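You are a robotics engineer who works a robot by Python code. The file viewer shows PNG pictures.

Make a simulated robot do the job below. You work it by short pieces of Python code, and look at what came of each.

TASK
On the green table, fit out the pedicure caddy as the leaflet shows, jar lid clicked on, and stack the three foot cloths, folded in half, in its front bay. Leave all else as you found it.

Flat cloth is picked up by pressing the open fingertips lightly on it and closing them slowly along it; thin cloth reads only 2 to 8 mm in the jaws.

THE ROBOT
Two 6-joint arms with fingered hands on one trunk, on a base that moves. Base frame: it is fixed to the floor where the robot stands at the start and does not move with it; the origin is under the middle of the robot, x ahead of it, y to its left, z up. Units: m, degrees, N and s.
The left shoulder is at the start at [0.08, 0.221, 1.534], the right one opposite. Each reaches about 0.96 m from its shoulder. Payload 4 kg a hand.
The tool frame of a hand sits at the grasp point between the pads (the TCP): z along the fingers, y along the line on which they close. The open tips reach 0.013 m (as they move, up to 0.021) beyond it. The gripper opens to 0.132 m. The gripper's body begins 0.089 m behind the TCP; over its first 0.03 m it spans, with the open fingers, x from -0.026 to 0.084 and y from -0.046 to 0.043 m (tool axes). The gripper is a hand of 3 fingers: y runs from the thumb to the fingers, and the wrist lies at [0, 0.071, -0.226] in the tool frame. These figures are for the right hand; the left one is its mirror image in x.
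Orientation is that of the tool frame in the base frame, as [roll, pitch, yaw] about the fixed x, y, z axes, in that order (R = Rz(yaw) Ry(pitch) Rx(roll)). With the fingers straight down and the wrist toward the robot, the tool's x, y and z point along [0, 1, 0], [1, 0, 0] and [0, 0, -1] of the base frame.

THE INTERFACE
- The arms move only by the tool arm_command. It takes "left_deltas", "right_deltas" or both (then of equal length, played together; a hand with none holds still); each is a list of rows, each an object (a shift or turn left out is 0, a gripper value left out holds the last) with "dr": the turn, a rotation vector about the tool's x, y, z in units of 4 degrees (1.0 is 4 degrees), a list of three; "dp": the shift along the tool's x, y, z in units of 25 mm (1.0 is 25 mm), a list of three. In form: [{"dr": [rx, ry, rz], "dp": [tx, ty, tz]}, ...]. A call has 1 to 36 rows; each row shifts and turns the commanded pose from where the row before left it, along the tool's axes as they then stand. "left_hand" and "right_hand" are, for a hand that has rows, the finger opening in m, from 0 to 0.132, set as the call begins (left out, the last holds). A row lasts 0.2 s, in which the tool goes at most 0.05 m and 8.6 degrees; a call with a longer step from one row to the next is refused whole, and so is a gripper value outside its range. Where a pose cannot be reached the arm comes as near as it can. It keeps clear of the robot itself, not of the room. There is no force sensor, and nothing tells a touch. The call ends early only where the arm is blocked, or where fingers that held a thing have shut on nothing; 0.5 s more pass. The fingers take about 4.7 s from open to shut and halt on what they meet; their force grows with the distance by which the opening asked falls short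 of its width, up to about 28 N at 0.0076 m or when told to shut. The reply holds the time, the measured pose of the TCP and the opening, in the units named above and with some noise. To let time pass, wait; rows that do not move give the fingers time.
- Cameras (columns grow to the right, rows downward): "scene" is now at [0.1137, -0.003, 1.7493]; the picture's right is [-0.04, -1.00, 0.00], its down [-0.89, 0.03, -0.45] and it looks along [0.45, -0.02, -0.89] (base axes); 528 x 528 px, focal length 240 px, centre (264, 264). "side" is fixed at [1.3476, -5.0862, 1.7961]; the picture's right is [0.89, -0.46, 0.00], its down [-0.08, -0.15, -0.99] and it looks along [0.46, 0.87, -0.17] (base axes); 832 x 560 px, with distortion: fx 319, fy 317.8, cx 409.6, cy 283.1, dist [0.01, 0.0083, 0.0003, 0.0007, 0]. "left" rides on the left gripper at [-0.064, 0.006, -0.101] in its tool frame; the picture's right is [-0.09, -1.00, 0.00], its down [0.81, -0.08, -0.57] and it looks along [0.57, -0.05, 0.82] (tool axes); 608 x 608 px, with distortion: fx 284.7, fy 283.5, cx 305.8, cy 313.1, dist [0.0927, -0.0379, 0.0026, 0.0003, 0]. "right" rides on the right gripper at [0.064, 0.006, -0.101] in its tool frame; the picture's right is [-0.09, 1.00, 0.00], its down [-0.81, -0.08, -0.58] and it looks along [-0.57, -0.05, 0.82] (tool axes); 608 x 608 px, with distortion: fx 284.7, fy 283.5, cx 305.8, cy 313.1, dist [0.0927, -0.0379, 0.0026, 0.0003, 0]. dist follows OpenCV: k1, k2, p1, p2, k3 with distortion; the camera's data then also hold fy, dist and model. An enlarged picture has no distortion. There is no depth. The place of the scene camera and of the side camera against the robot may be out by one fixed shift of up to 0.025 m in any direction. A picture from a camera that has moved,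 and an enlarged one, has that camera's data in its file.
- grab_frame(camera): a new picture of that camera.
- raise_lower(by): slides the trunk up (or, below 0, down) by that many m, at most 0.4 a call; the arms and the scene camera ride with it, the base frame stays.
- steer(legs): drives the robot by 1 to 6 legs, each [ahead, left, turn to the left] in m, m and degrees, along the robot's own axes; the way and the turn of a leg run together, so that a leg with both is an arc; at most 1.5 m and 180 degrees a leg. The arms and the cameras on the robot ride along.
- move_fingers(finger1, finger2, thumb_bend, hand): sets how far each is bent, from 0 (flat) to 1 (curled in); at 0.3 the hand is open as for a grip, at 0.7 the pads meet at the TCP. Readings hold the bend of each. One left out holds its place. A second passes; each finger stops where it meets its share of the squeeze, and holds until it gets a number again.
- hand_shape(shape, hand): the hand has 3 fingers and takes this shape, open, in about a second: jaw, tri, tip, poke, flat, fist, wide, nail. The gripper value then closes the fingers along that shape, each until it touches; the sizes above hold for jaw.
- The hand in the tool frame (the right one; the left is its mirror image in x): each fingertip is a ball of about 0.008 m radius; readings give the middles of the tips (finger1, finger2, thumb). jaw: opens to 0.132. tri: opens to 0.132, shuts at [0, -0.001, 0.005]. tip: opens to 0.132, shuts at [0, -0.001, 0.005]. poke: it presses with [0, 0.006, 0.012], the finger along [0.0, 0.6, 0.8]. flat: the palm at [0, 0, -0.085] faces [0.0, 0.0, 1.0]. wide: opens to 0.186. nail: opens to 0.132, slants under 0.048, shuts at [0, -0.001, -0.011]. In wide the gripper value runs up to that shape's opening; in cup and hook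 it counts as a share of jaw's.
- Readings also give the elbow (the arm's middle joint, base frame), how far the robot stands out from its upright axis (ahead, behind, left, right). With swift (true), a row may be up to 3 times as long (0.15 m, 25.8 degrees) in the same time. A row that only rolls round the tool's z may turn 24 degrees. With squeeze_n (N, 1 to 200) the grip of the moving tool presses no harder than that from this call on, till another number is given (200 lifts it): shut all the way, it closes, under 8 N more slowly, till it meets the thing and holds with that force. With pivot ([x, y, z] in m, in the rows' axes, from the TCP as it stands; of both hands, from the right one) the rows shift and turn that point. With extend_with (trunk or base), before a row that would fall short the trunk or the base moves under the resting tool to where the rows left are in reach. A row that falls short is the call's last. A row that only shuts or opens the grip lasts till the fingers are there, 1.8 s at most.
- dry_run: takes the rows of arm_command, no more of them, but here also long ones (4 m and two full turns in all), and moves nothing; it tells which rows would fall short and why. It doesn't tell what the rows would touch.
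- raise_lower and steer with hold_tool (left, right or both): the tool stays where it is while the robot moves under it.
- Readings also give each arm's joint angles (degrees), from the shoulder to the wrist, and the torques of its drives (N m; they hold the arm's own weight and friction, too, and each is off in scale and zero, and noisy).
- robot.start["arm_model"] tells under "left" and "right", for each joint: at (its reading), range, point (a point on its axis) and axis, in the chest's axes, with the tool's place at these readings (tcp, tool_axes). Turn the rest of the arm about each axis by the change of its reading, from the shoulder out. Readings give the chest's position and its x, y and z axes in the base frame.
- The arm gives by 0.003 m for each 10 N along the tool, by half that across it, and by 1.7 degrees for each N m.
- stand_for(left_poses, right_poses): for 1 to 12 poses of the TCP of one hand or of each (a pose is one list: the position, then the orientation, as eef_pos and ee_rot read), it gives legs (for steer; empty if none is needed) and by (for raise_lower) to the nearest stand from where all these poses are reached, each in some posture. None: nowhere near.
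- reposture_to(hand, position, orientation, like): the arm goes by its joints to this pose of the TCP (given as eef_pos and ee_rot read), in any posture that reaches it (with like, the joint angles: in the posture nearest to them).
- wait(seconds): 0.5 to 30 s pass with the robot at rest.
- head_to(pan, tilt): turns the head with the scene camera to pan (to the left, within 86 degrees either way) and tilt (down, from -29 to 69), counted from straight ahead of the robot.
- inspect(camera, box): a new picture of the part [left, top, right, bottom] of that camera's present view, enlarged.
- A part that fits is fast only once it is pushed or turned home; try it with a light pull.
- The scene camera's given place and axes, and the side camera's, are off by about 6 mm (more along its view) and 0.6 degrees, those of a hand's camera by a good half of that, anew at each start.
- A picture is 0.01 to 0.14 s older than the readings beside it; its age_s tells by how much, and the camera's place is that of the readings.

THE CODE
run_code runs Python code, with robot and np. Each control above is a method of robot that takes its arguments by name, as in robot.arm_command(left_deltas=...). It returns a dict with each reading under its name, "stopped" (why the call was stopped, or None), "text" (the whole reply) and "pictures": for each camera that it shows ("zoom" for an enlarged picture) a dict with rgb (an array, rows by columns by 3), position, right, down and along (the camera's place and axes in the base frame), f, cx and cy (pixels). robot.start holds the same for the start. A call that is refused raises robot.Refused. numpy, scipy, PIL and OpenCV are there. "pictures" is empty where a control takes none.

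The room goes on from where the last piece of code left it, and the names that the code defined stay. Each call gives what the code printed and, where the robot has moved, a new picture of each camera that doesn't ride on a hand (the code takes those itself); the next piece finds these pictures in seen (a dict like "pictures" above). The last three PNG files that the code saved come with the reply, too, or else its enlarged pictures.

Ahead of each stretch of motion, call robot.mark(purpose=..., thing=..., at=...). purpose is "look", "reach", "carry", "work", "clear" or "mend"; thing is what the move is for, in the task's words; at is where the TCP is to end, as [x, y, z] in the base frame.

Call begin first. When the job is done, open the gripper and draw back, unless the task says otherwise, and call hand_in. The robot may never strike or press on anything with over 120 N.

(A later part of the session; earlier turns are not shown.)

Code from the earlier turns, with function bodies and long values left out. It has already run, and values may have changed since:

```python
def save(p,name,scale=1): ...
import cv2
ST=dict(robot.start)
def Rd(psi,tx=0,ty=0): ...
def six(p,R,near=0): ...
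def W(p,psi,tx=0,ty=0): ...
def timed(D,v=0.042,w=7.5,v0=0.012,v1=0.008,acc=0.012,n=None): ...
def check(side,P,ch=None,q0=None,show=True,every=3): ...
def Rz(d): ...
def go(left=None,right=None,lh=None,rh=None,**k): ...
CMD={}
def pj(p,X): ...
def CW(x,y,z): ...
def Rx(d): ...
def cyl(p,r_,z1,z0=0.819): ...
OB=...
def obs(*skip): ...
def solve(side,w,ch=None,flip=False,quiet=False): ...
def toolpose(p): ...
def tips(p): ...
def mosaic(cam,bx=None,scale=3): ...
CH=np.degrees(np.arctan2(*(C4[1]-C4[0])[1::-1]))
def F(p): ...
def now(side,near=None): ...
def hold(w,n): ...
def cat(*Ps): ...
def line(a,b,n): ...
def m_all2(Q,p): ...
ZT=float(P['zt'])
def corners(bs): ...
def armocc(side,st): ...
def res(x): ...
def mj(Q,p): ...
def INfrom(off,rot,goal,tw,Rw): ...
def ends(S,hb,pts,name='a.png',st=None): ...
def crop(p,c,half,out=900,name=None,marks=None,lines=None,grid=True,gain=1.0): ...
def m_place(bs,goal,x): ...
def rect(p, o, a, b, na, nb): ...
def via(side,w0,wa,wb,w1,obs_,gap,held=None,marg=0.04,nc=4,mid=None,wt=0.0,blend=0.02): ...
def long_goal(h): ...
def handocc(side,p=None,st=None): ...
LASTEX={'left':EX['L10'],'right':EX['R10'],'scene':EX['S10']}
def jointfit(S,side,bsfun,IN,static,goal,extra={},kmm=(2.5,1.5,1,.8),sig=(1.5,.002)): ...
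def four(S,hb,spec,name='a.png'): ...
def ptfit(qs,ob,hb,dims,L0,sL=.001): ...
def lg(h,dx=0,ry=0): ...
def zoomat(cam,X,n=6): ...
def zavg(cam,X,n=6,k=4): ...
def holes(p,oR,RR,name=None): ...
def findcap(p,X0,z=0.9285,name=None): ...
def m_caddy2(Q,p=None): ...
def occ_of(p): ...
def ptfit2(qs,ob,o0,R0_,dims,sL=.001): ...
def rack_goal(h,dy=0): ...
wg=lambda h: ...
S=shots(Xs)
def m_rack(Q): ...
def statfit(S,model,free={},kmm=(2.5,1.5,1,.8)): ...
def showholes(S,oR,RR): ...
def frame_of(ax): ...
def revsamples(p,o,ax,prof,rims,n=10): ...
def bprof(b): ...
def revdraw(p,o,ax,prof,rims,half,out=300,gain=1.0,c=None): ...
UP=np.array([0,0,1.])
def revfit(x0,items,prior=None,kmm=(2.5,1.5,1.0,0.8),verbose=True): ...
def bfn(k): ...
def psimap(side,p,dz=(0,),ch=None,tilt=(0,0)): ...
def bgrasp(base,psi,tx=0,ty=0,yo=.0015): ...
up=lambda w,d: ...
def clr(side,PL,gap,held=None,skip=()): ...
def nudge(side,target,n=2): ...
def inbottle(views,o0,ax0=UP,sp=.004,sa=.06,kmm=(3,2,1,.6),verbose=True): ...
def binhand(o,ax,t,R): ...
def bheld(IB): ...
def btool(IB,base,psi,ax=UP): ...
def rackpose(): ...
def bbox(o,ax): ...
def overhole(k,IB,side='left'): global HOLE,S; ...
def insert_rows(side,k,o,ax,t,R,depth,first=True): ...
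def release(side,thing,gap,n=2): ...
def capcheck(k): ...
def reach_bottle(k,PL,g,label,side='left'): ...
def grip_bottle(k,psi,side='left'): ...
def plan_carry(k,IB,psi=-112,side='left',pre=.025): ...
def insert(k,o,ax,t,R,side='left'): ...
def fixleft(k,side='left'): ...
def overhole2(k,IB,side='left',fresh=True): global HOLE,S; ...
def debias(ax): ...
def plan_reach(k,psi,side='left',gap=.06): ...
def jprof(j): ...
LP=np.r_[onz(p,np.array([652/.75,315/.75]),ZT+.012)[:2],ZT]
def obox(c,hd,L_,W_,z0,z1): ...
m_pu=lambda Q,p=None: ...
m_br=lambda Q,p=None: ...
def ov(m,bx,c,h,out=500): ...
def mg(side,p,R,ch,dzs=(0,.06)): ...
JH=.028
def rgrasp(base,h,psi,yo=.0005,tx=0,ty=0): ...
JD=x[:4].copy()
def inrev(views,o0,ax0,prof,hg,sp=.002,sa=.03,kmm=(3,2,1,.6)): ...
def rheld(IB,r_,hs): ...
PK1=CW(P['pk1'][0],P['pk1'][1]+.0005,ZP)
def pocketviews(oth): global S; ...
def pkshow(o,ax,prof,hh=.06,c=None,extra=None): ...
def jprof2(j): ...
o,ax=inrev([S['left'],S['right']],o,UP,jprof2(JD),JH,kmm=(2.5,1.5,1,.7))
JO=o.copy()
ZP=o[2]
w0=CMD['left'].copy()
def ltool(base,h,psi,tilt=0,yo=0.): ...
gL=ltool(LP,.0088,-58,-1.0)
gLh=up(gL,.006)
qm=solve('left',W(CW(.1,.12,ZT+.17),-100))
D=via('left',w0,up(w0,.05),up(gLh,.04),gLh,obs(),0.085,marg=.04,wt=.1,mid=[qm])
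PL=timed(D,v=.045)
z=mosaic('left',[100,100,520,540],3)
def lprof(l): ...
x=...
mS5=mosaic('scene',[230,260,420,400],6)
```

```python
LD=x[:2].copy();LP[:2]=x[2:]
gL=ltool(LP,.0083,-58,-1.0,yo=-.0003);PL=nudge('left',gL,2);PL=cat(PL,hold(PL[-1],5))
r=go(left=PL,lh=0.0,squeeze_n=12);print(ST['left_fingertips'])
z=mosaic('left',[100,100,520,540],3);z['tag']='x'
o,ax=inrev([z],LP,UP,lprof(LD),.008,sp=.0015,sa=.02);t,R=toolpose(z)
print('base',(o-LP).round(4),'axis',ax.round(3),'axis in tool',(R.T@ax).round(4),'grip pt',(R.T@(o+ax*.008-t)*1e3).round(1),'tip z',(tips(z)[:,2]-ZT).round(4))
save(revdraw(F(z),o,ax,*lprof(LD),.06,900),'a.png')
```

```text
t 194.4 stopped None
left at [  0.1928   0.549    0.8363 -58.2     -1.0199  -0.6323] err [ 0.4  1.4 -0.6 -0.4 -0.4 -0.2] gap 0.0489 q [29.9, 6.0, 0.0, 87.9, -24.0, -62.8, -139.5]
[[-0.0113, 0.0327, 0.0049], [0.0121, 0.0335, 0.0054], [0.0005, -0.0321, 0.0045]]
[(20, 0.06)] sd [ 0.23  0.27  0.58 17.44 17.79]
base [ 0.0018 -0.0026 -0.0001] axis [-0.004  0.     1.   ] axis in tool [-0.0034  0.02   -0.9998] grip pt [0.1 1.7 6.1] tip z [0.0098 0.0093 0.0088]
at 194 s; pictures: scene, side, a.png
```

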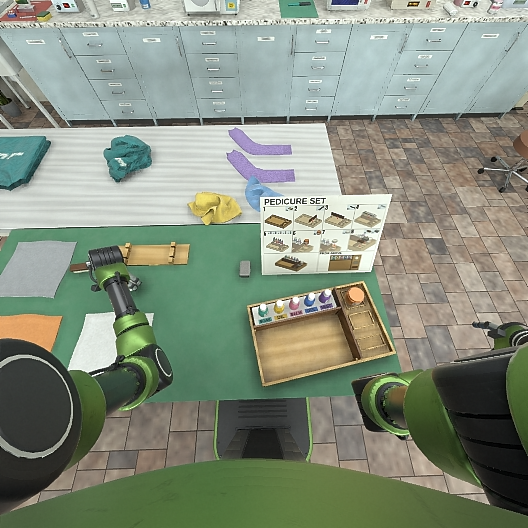

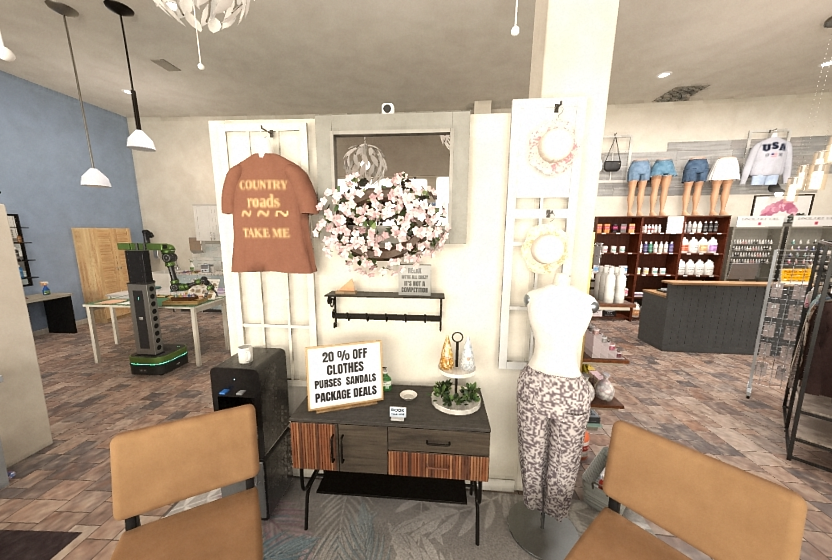

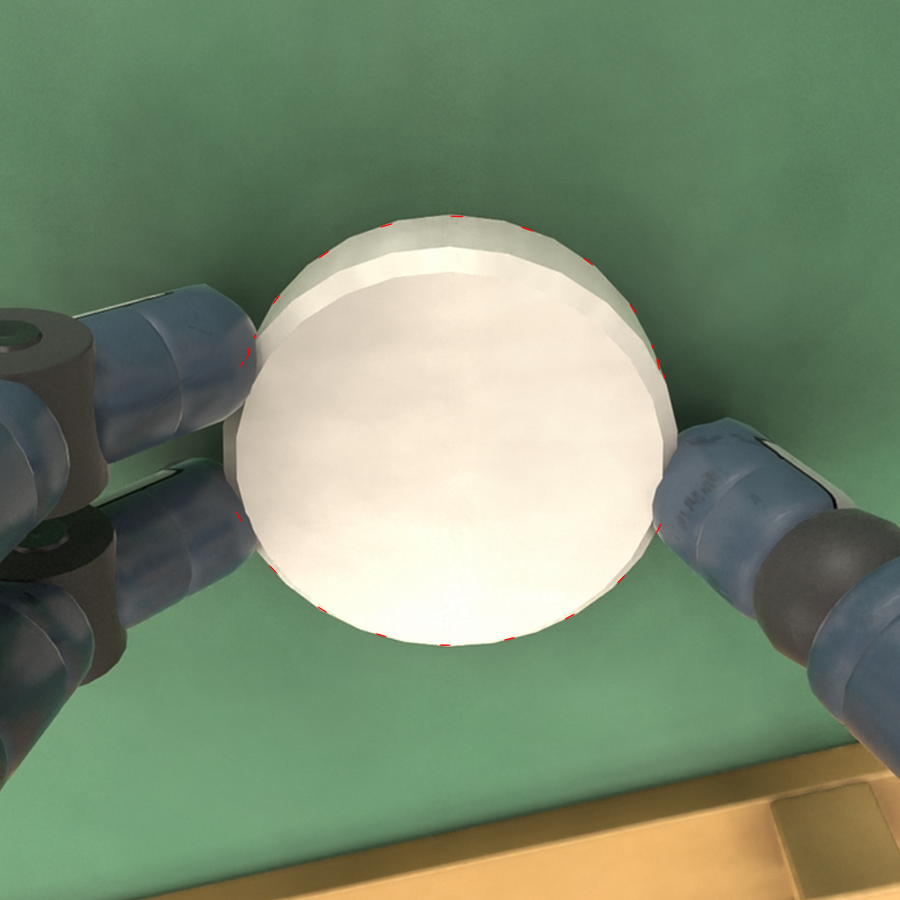

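```python
IB=binhand(np.r_[o[:2],ZT],UP,t,R);OB.pop('lid')
JT=JO+[0,0,JD[3]]
w0=CMD['left'].copy();g=btool(IB,JT+[0,0,.006],-120);hd_=rheld(IB,.028,(.004,))
D=via('left',w0,up(w0,.03),up(g,.025),g,obs(),0.05,held=hd_,marg=.045,wt=.15,mid=[qm])
PL=timed(D,v=.04);Qs=check('left',PL,every=4);clr('left',PL,.05,hd_)
robot.mark(purpose='carry',thing='jar lid',at=[float(x) for x in g[:3]-[0,0,.013]])
r=go(left=PL);print(ST['left_fingertips'])
w=now('left');t=w[:3];R=Rd(*w[3:]);o0=t+R@IB[0];a0=R@IB[1]
pocketviews([(JO+[0,0,.031],np.array([.03,.03,.031]),np.eye(3))])
o,ax=inrev([S['left'],S['right']],o0+LASTEX['left'][3:],a0,lprof(LD),.008,kmm=(2.5,1.5,1,.7))
print('lid bottom - jar top (caddy, mm)',((o-JT)@Rz(CH)*1e3).round(1),'lean',np.degrees(ax@Rz(CH))[:2].round(2))
def lidshow(o,ax,jo,hh=.05):
    ims=[]
    for cam in('left','right'):
        p=F(S[cam]);cc=jo+[0,0,.035];q=crop(p,pj(p,cc),hh*p['f']/((cc-p['position'])@p['along']),900);im=q['rgb'].copy()
        for oo,aa,pr,col in((o,ax,lprof(LD),(0,0,255)),(jo,UP,jprof(JD),(255,0,0))):
            X,Dd=revsamples(q,oo,aa,*pr)
            for a,b in zip(pj(q,X-Dd*.001),pj(q,X+Dd*.001)): cv2.line(im,tuple((a*16).astype(int).tolist()),tuple((b*16).astype(int).tolist()),col,1,cv2.LINE_AA,4)
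        ims.append(im)
    save(np.hstack(ims),'a.png')
lidshow(o,ax,JO)
```

```text
q [  29.    6.   92.  -24.  -67. -141.] margin [ 78.  72.  55. 140.  48.  31.]
q [ -66.   38.   58.  -36.  -82. -110.] margin [ 41.  86.  40. 128.  33.  62.]
clear [0.031 0.045 0.047 0.052 0.058 0.073 0.092 0.084 0.059 0.045 0.05  0.061 0.054 0.048 0.045 0.047] max tilt 1 len 0.87
0 [  0.192   0.548   0.837 -57.835  -0.619  -0.384] [  29.    6.   87.  -25.  -63. -139.] elbow [0.21 0.15 1.08] 
4 [  0.282   0.52    0.897 -62.589  -0.377   0.093] [  17.    4.  100.  -27.  -75. -136.] elbow [0.22 0.13 1.08] 
8 [  0.421   0.452   0.922 -71.443  -0.27    0.135] [  -4.    4.  104.  -32.  -85. -128.] elbow [0.24 0.12 1.08] 
12 [  0.546   0.358   0.946 -81.54   -0.261   0.302] [ -25.    8.  104.  -36.  -93. -121.] elbow [0.27 0.12 1.08] 
16 [  0.658   0.251   0.975 -92.914  -0.281   0.337] [ -43.   16.   97.  -38.  -98. -118.] elbow [0.34 0.1  1.1 ] 
20 [   0.769    0.14     0.996 -106.352   -0.133    0.045] [ -56.   29.   81.  -38.  -95. -116.] elbow [0.42 0.07 1.14] 
24 [   0.828    0.036    0.947 -119.436   -0.984    0.556] [ -65.   38.   59.  -36.  -82. -110.] elbow [0.46 0.03 1.17] 
26 [   0.829    0.031    0.918 -120.      -1.094    0.636] [ -66.   38.   53.  -37.  -78. -107.] elbow [0.46 0.03 1.18] 
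left rows 26 worst margin(deg,row,joint) (np.float64(16.4), 17, 4) err 0.0000 max dq 6.5 min elbow z 1.08
clear {'hand:table': (0.001, 0), 'hand:caddy': (0.032, 26), 'hand:jar': (0.007, 26), 'held:table': (0.001, 0), 'held:caddy': (0.032, 26), 'held:short': (0.034, 26), 'held:jar': (0.006, 26)}
t 200.2 stopped None
left at [   0.8264    0.0296    0.9186 -120.2      -1.21      0.7042] err [-2.2 -1.3  0.1 -0.2 -0.1  0.1] gap 0.0486 q [-66.1, 36.7, 0.0, 55.9, -36.4, -79.2, -108.0]
[[-0.0113, 0.0327, 0.0049], [0.0121, 0.0335, 0.0054], [0.0005, -0.0321, 0.0045]]
n/median mm per view: [(609, 0.17), (380, 0.2), (229, 0.21)]
  ex_L42 [ 0.1086 -0.5071  0.1113 -0.3701 -1.28   -1.3342] +- [0.0725 0.0771 0.0276 0.2162 0.2292 0.1775]
  ex_R42 [ 0.1537 -0.0779  0.0636  1.1854 -1.6374 -0.7896] +- [0.0498 0.0465 0.0643 0.5548 0.248  0.4053]
  ex_S42 [-0.0354  0.05    0.0359  0.3527  0.3807  0.0556] +- [0.0831 0.0791 0.0475 1.0901 1.2019 0.8444]
[(22, 0.16), (14, 0.16)] sd [ 0.2   0.19  0.25 10.79 12.76]
lid bottom - jar top (caddy, mm) [ 0.3 -2.9  4.9] lean [ 0.35 -1.3 ]
at 200 s; pictures: scene, side, a.png
```

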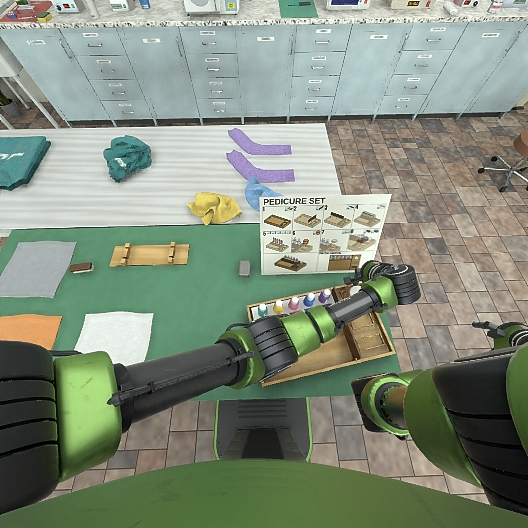

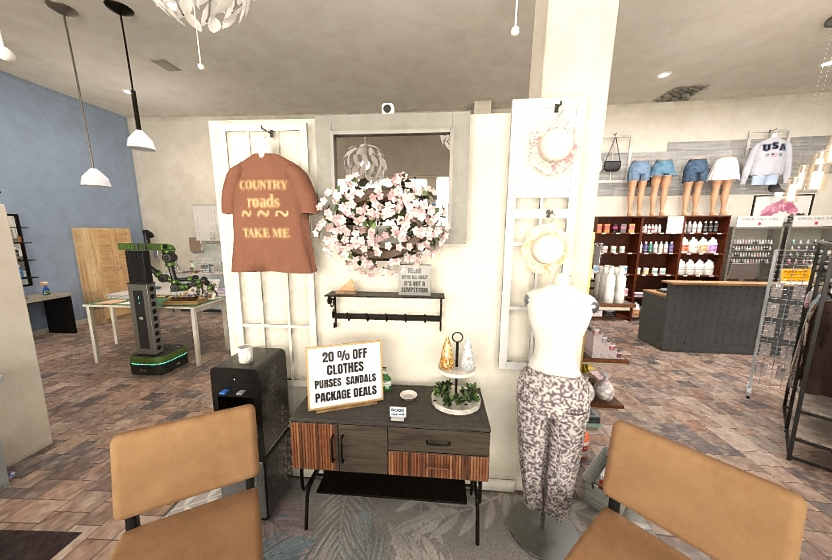

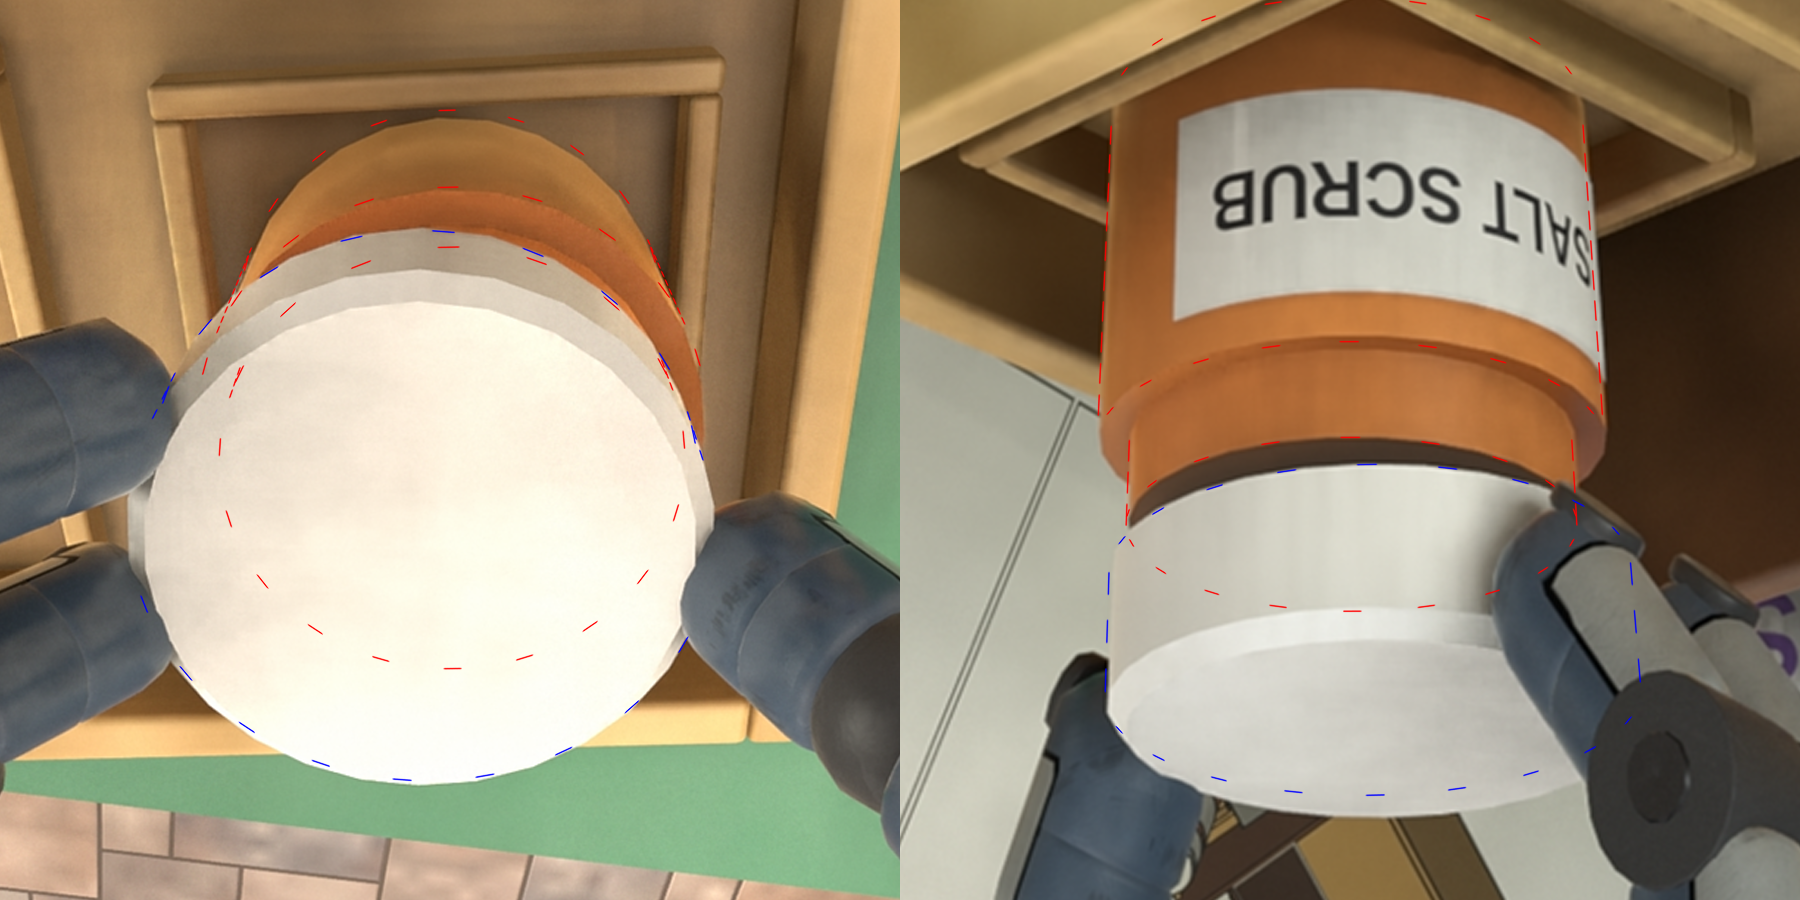

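```python
def lprof(l):
    r_,h1,H=l;return [(0,r_,h1,r_)],[(0,r_,'near'),(h1,r_,'near'),(H,r_-.002,'near'),(H,r_-.002,'far')]
def jlow(j):
    rb,h1,rn,H=j;return [(0.012,rb,h1-.001,rb)],[(h1,rb,'near')]
def lidjar(o0,a0,LD,jo0,freeLD=False,jax=False):
    Fm=frame_of(a0)
    def lp(x):
        ax=a0+Fm[:,0]*x[3]+Fm[:,1]*x[4];return o0+x[:3],ax/np.linalg.norm(ax)
    def jp(x):
        a=np.r_[x[11:13],1.];a/=np.linalg.norm(a);return jo0+x[5:8]+UP*.035-a*.035,a
    it=[(S[c],lambda x:(*lp(x),*lprof(LD+x[8:11]))) for c in('left','right')]+[(S[c],lambda x:(*jp(x),*jlow(JD))) for c in('left','right')]
    f_=.001 if freeLD else 1e-6;g_=.03 if jax else 1e-5
    x=revfit(np.zeros(13),it,prior=np.r_[.002,.002,.002,.03,.03,.001,.001,.002 if jax else .0005,f_/4,f_,f_,g_,g_],kmm=(1.5,1,.7,.5))
    o,ax=lp(x);jo,ja=jp(x)
    print('jar moved',((jo-JO)@Rz(CH)*1e3).round(1),'jar lean',np.degrees(ja@Rz(CH))[:2].round(2),'| lid bottom - jar shoulder (caddy, mm)',((o-jo-ja*JD[1])@Rz(CH)*1e3).round(1),'lid lean',np.degrees(ax@Rz(CH))[:2].round(2))
    return o,ax,jo,LD+x[8:11]
o,ax,jo,LD=lidjar(o,ax,np.array([.028,.0118,.014]),JO,True);print(LD)
lidshow(o,ax,jo)
```

```text
[(38, 0.08), (32, 0.07), (13, 0.19), (15, 0.09)] sd [0.17 0.17 0.23 6.86 6.57 0.22 0.2  0.19 0.12 0.25 0.28 0.01 0.01]
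jar moved [ 0.1 -0.4 -0.3] jar lean [ 0. -0.] | lid bottom - jar shoulder (caddy, mm) [ 0.1 -2.6 12.3] lid lean [-0.18 -0.6 ]
[0.028  0.0122 0.0143]
at 200 s; pictures: a.png
```

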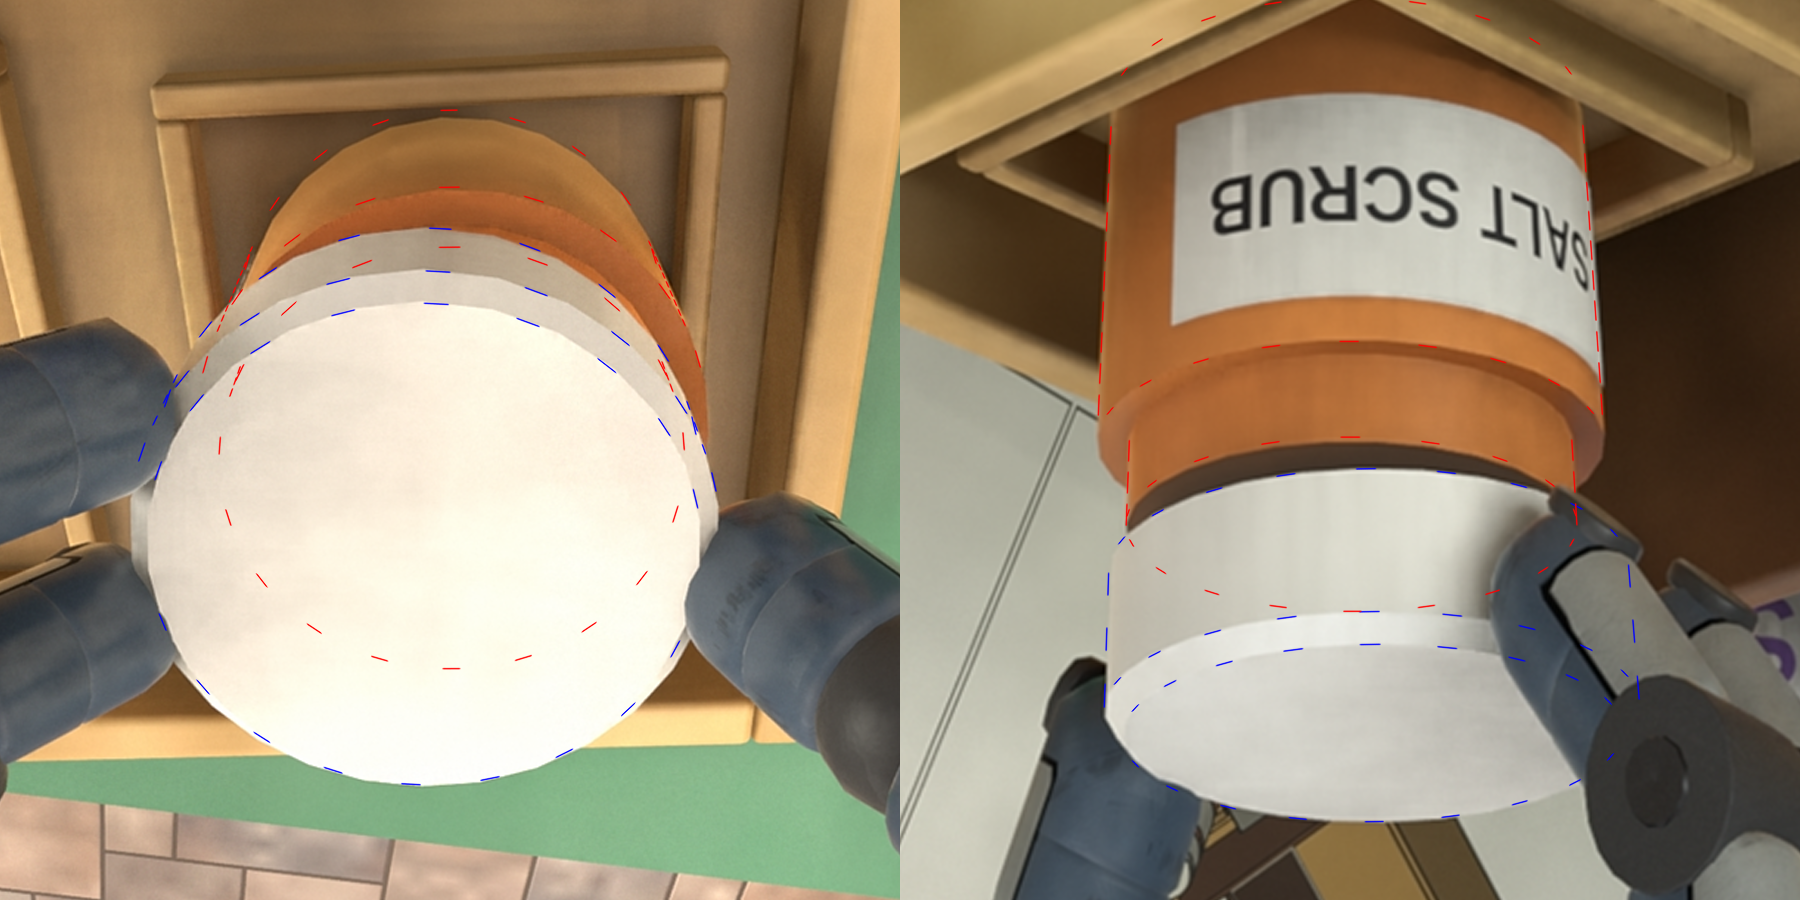

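```python
JD[3]=.0425
def lidmove(o,ax,jo,h,gain=1.0,level=1.0):
    t,R=toolpose(S['left']);IB=binhand(o,ax,t,R);w0=CMD['left'].copy();wn=six(t,R,w0[3])
    tgt=jo+[0,0,JD[1]+h];tgt[:2]=o[:2]+(tgt[:2]-o[:2])*gain;aa=ax+(UP-ax)*level
    return IB,w0,btool(IB,tgt,wn[3],aa/np.linalg.norm(aa))+w0-wn
def lidlook(IB,jax=False,jo0=None):
    w=now('left');t=w[:3];R=Rd(*w[3:]);o0=t+R@IB[0];a0=R@IB[1]
    pocketviews([(JO+[0,0,.031],np.array([.03,.03,.031]),np.eye(3))])
    o,ax,jo,_=lidjar(o0,a0,LD,JO if jo0 is None else jo0,jax=jax);lidshow(o,ax,jo);return o,ax,jo
IB,w0,b=lidmove(o,ax,jo,.0093,.85)
r=go(left=line(w0,b,2))
o,ax,jo=lidlook(IB)
```

```text
t 201.7 stopped None
left at [   0.8275    0.0322    0.9164 -120.1983   -1.5918    1.0421] err [-2.  -0.9  0.9 -0.2 -0.   0. ] gap 0.0477 q [-65.7, 37.1, 0.0, 55.0, -35.9, -78.8, -108.2]
n/median mm per view: [(603, 0.18), (373, 0.2), (236, 0.2)]
  ex_L43 [ 0.0677 -0.5332  0.1273 -0.457  -1.3958 -1.4317] +- [0.0713 0.0803 0.0289 0.221  0.2201 0.1821]
  ex_R43 [ 0.1297 -0.0952  0.0499  1.0751 -1.5864 -0.4655] +- [0.0487 0.0466 0.0617 0.5343 0.2465 0.3942]
  ex_S43 [-0.0452  0.0542  0.0451  0.5301  0.4151  0.0394] +- [0.0851 0.0788 0.0482 1.084  1.2181 0.8428]
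[(37, 0.07), (31, 0.05), (15, 0.09), (13, 0.13)] sd [0.16 0.15 0.11 6.53 5.64 0.2  0.19 0.2  0.   0.   0.   0.01 0.01]
jar moved [ 0.2 -0.2 -0.3] jar lean [ 0. -0.] | lid bottom - jar shoulder (caddy, mm) [0.1 0.4 9.8] lid lean [0.04 0.42]
at 202 s; pictures: scene, side, a.png
```

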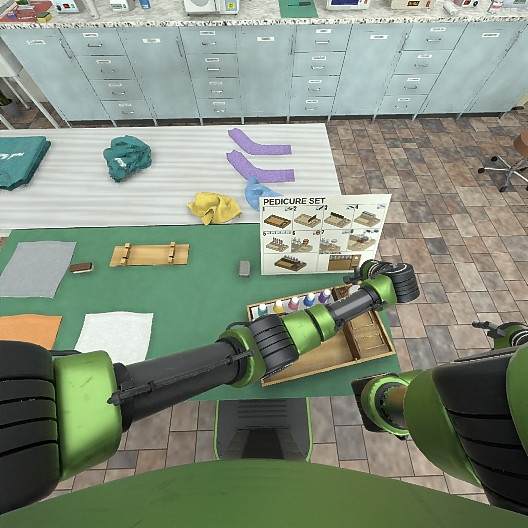

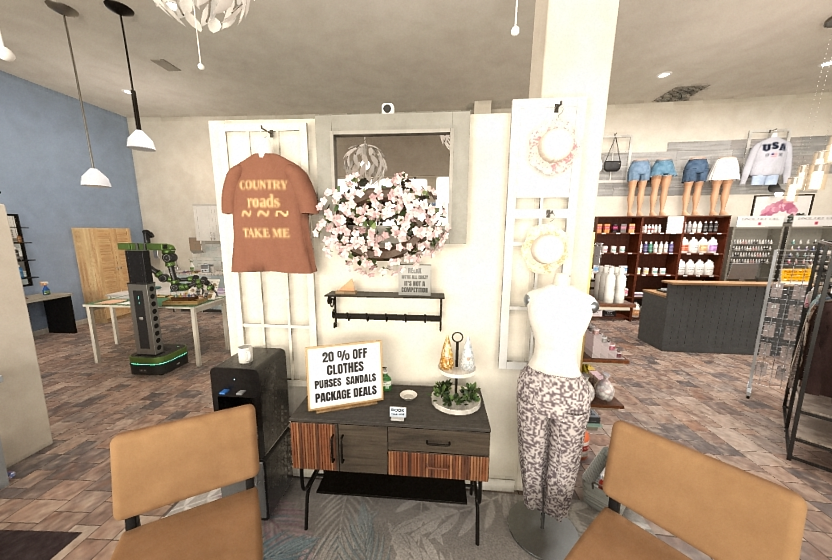

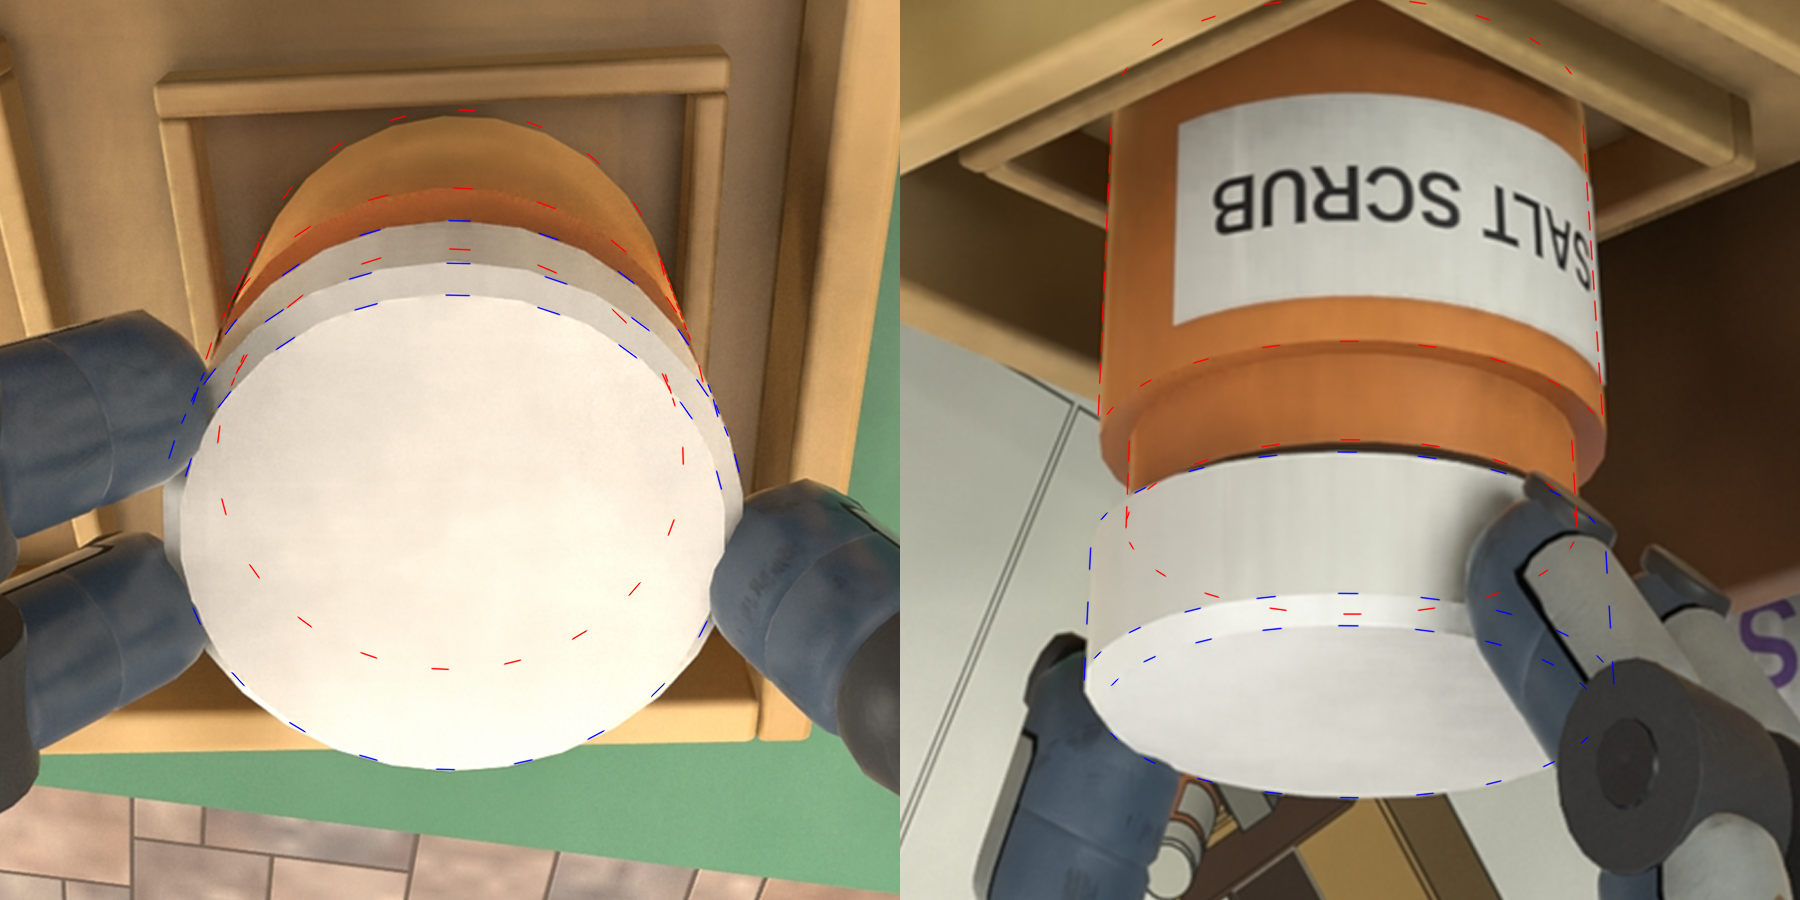

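```python
w0=CMD['left'].copy();wn0=now('left');zoff0=wn0[2]-w0[2]
robot.mark(purpose='work',thing='jar lid',at=[float(x) for x in w0[:3]-[0,0,.01]])
b=up(w0,-.0108)+np.r_[Rz(CH)@[0,-.0002,0],0,0,0]
r=go(left=line(w0,b,4));print(ST['left_fingertips'],'give mm',round((now('left')[2]-b[2]-zoff0)*1e3,1), ST['left_joint torques'] if 'left_joint torques' in ST else [k for k in ST])
o,ax,jo=lidlook(IB)
```

```text
t 202.8 stopped None
left at [   0.8271    0.0315    0.9074 -120.1983   -1.5918    1.0421] err [-2.3 -1.5  2.7 -0.2 -0.   0. ] gap 0.0477 q [-65.7, 37.3, 0.0, 53.1, -36.2, -77.4, -107.1]
[[-0.012, 0.0324, 0.0051], [0.0117, 0.0318, 0.0051], [-0.0003, -0.0328, 0.0041]] give mm 1.8 [-2.32, 18.64, 0.27, 5.62, -0.48, 0.36, -0.02]
n/median mm per view: [(598, 0.18), (380, 0.21), (236, 0.2)]
  ex_L44 [ 0.0674 -0.5151  0.1463 -0.2531 -1.3911 -1.535 ] +- [0.0718 0.0848 0.0308 0.2181 0.212  0.1762]
  ex_R44 [ 0.1263 -0.1181  0.0572  1.2774 -1.7735 -0.294 ] +- [0.0507 0.0478 0.0645 0.5569 0.2512 0.4059]
  ex_S44 [-0.0406  0.0513  0.0331  0.4938  0.4061  0.0716] +- [0.0849 0.0789 0.0486 1.0855 1.2161 0.8455]
[(38, 0.09), (30, 0.05), (14, 0.06), (13, 0.15)] sd [0.17 0.15 0.11 7.15 5.8  0.19 0.19 0.19 0.   0.   0.   0.01 0.01]
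jar moved [ 0.3 -0.3 -0.2] jar lean [ 0. -0.] | lid bottom - jar shoulder (caddy, mm) [-0.1 -0.1  1. ] lid lean [-0.04  0.17]
at 203 s; pictures: scene, side, a.png
```

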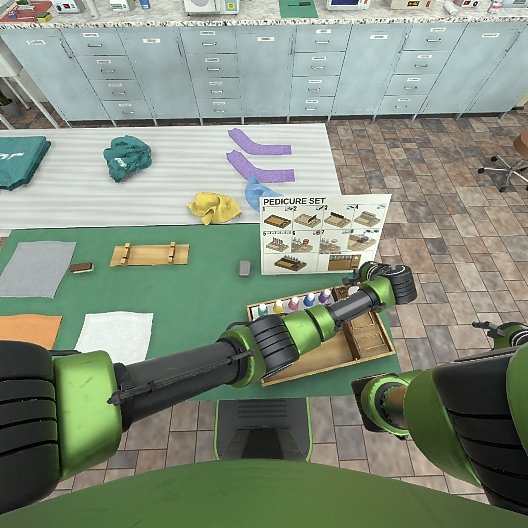

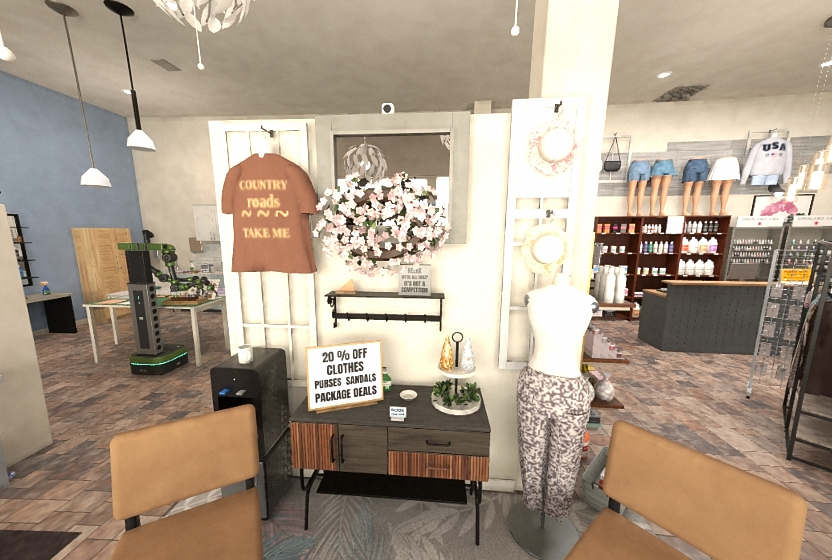

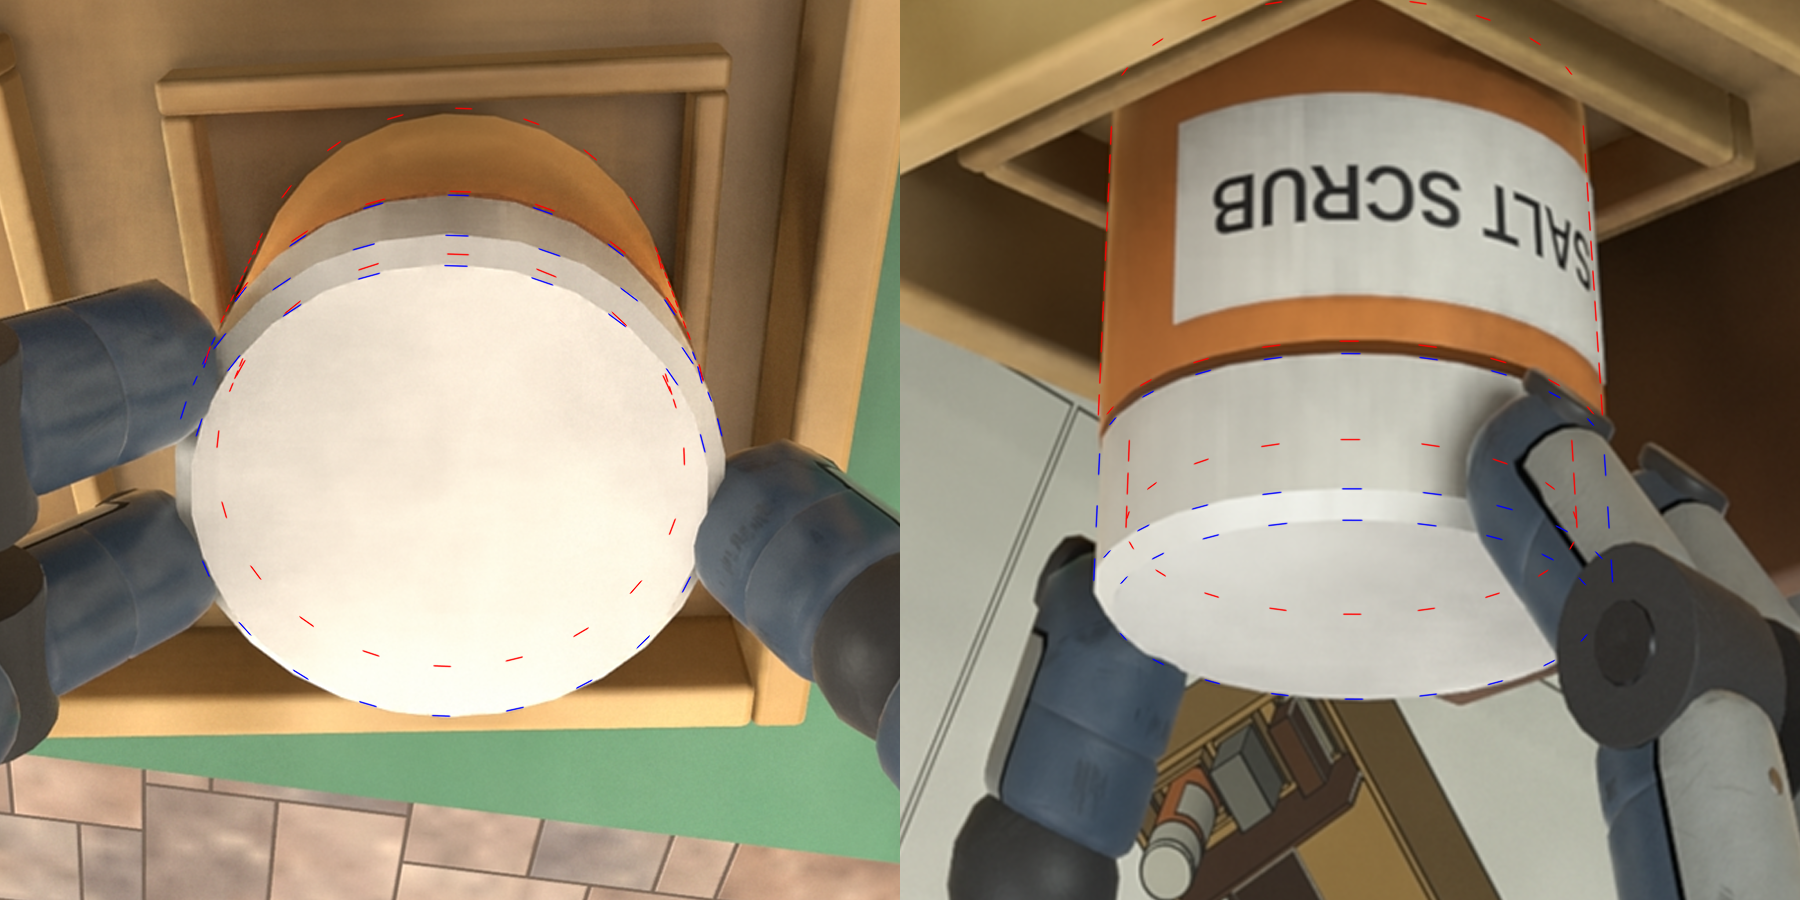

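```python
w0=CMD['left'].copy();wseat=w0.copy();b=up(w0,-.005)
r=go(left=cat(hold(w0,1),line(w0,b,3),hold(b,1)),lh=0.0,squeeze_n=26);print(ST['left_fingertips'],'give mm',round((now('left')[2]-b[2]-zoff0)*1e3,1), ST['left_joint torques'])
o,ax,jo=lidlook(IB)
```

```text
t 203.8 stopped None
left at [   0.8279    0.0317    0.906  -120.2      -1.5557    0.9054] err [-1.5 -1.3  6.3 -0.2  0.  -0.1] gap 0.0477 q [-65.7, 37.5, 0.0, 52.3, -36.3, -76.9, -106.8]
[[-0.012, 0.0324, 0.0051], [0.0117, 0.0318, 0.0051], [0.0001, -0.0321, 0.0027]] give mm 5.3 [-1.7, 14.16, 0.24, 4.04, 0.01, 0.63, 0.06]
n/median mm per view: [(555, 0.17), (383, 0.22), (221, 0.19)]
  ex_L45 [ 0.1365 -0.3271  0.1701  0.0636 -1.4867 -1.2337] +- [0.069  0.0945 0.0305 0.237  0.2002 0.1757]
  ex_R45 [ 0.1261 -0.087   0.0498  0.9246 -1.5505 -0.6751] +- [0.0505 0.0472 0.0651 0.5637 0.2555 0.4094]
  ex_S45 [-0.0017  0.0321 -0.0168  0.4466  0.2141 -0.3108] +- [0.0838 0.0787 0.0503 1.0791 1.2084 0.8514]
[(38, 0.07), (31, 0.08), (14, 0.08), (13, 0.14)] sd [0.16 0.15 0.12 7.14 6.17 0.2  0.2  0.2  0.   0.   0.   0.01 0.01]
jar moved [ 0.3 -0.3  0.2] jar lean [-0.  0.] | lid bottom - jar shoulder (caddy, mm) [ 0.4 -0.   0.1] lid lean [0.19 0.42]
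at 204 s; pictures: scene, side, a.png
```

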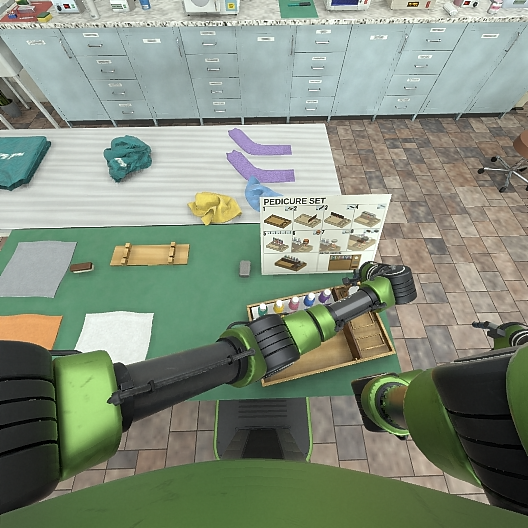

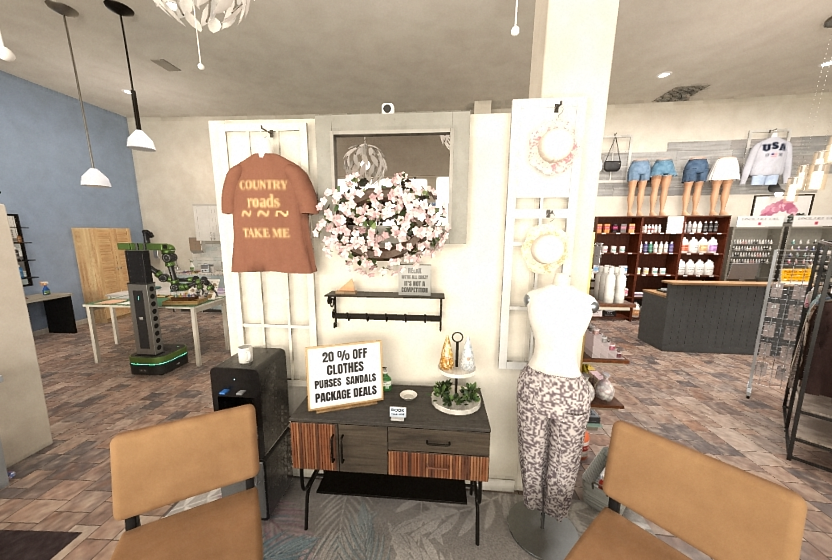

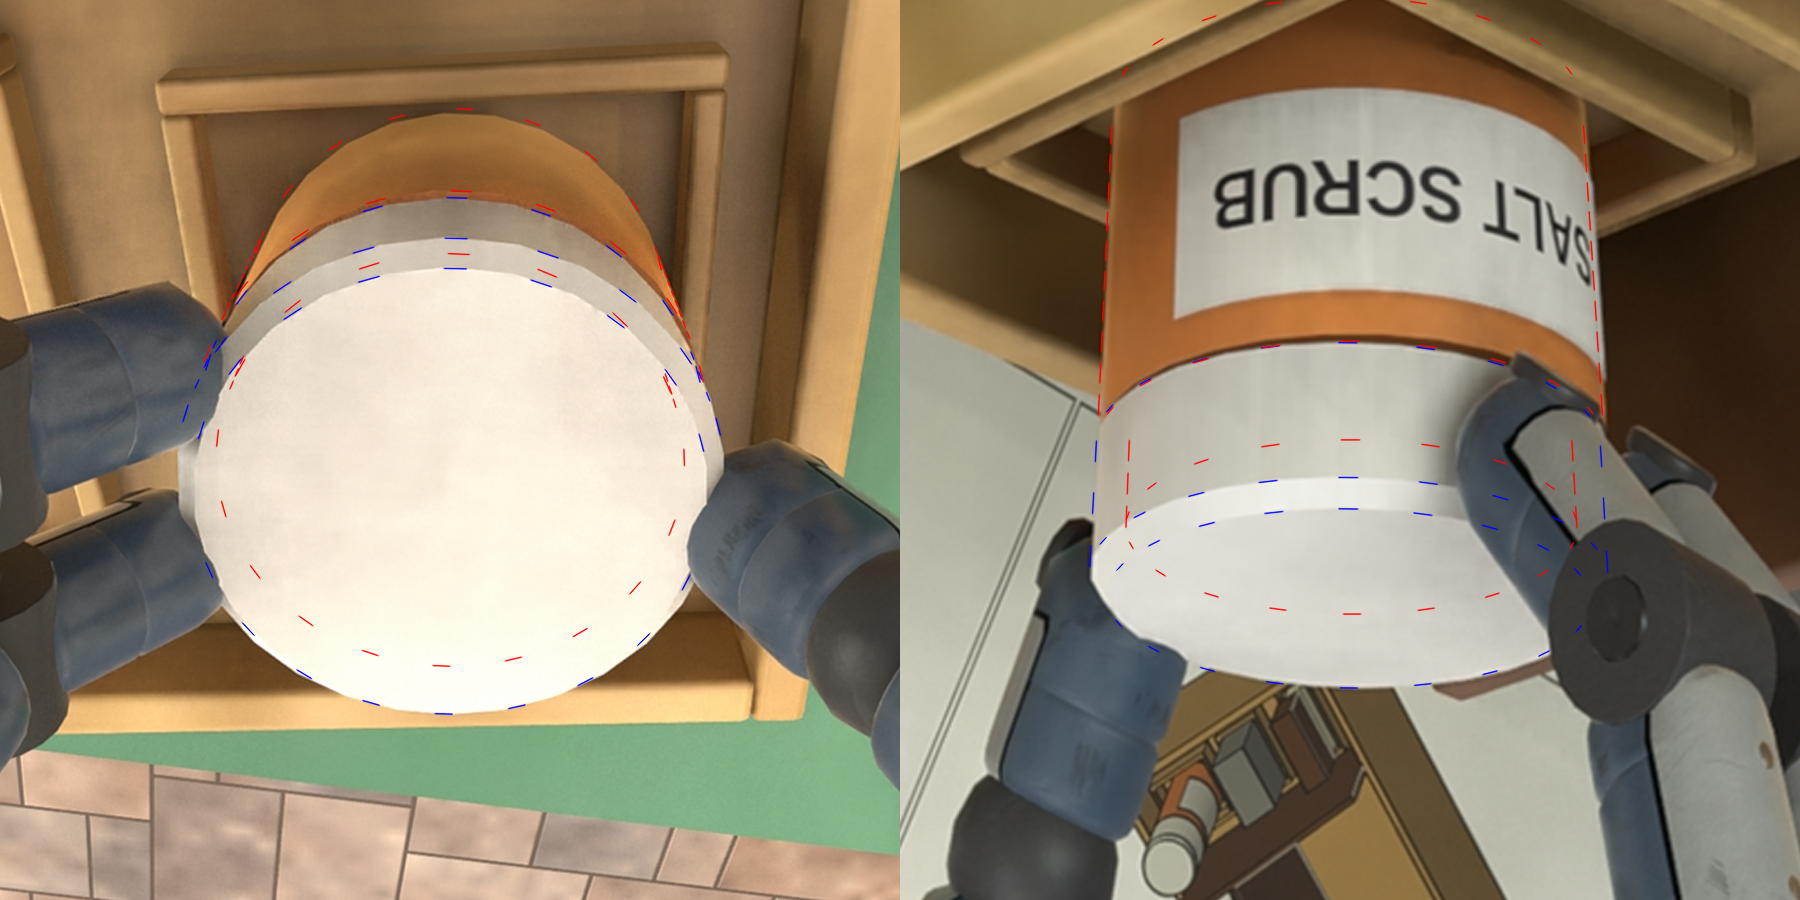

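```python
w0=CMD['left'].copy();b=w0.copy();b[2]=.9108
r=go(left=line(w0,b,3));print(ST['left_fingertips'], ST['left_joint torques'])
w=now('left');t=w[:3];R=Rd(*w[3:]);o0=t+R@IB[0];a0=R@IB[1]
pocketviews([(JO+[0,0,.031],np.array([.03,.03,.031]),np.eye(3))])
o,ax,jo,_=lidjar(o0,a0,LD,o0-[0,0,JD[1]+.0005],jax=True);lidshow(o,ax,JO)
```

```text
t 204.9 stopped None
left at [   0.827     0.0314    0.9117 -120.1983   -1.5918    1.0421] err [-2.4 -1.6  0.9 -0.2 -0.   0. ] gap 0.0477 q [-65.7, 37.1, 0.0, 54.1, -36.0, -78.1, -107.7]
[[-0.012, 0.0324, 0.0051], [0.0117, 0.0318, 0.0051], [0.0001, -0.0321, 0.0027]] [-1.53, 19.78, 0.1, 7.51, -0.61, 0.18, -0.16]
n/median mm per view: [(603, 0.16), (374, 0.21), (235, 0.21)]
  ex_L46 [ 0.0909 -0.5103  0.1372 -0.1957 -1.4853 -1.5142] +- [0.0693 0.0806 0.0286 0.2142 0.2082 0.1754]
  ex_R46 [ 0.1286 -0.0622  0.0726  1.174  -1.4264 -0.7703] +- [0.0516 0.0467 0.065  0.5653 0.2496 0.4165]
  ex_S46 [-0.0405  0.0557  0.0366  0.4759  0.4219  0.0582] +- [0.0852 0.0788 0.0489 1.0857 1.2199 0.8464]
[(36, 0.08), (31, 0.05), (14, 0.13), (13, 0.1)] sd [ 0.16  0.15  0.11  6.65  5.75  0.21  0.2   0.37  0.    0.    0.   11.32 14.27]
jar moved [ 0.4 -0.7  5.6] jar lean [ 0.04 -0.24] | lid bottom - jar shoulder (caddy, mm) [-0.2 -0.  -0.3] lid lean [-0.04  0.43]
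at 205 s; pictures: scene, side, a.png
```

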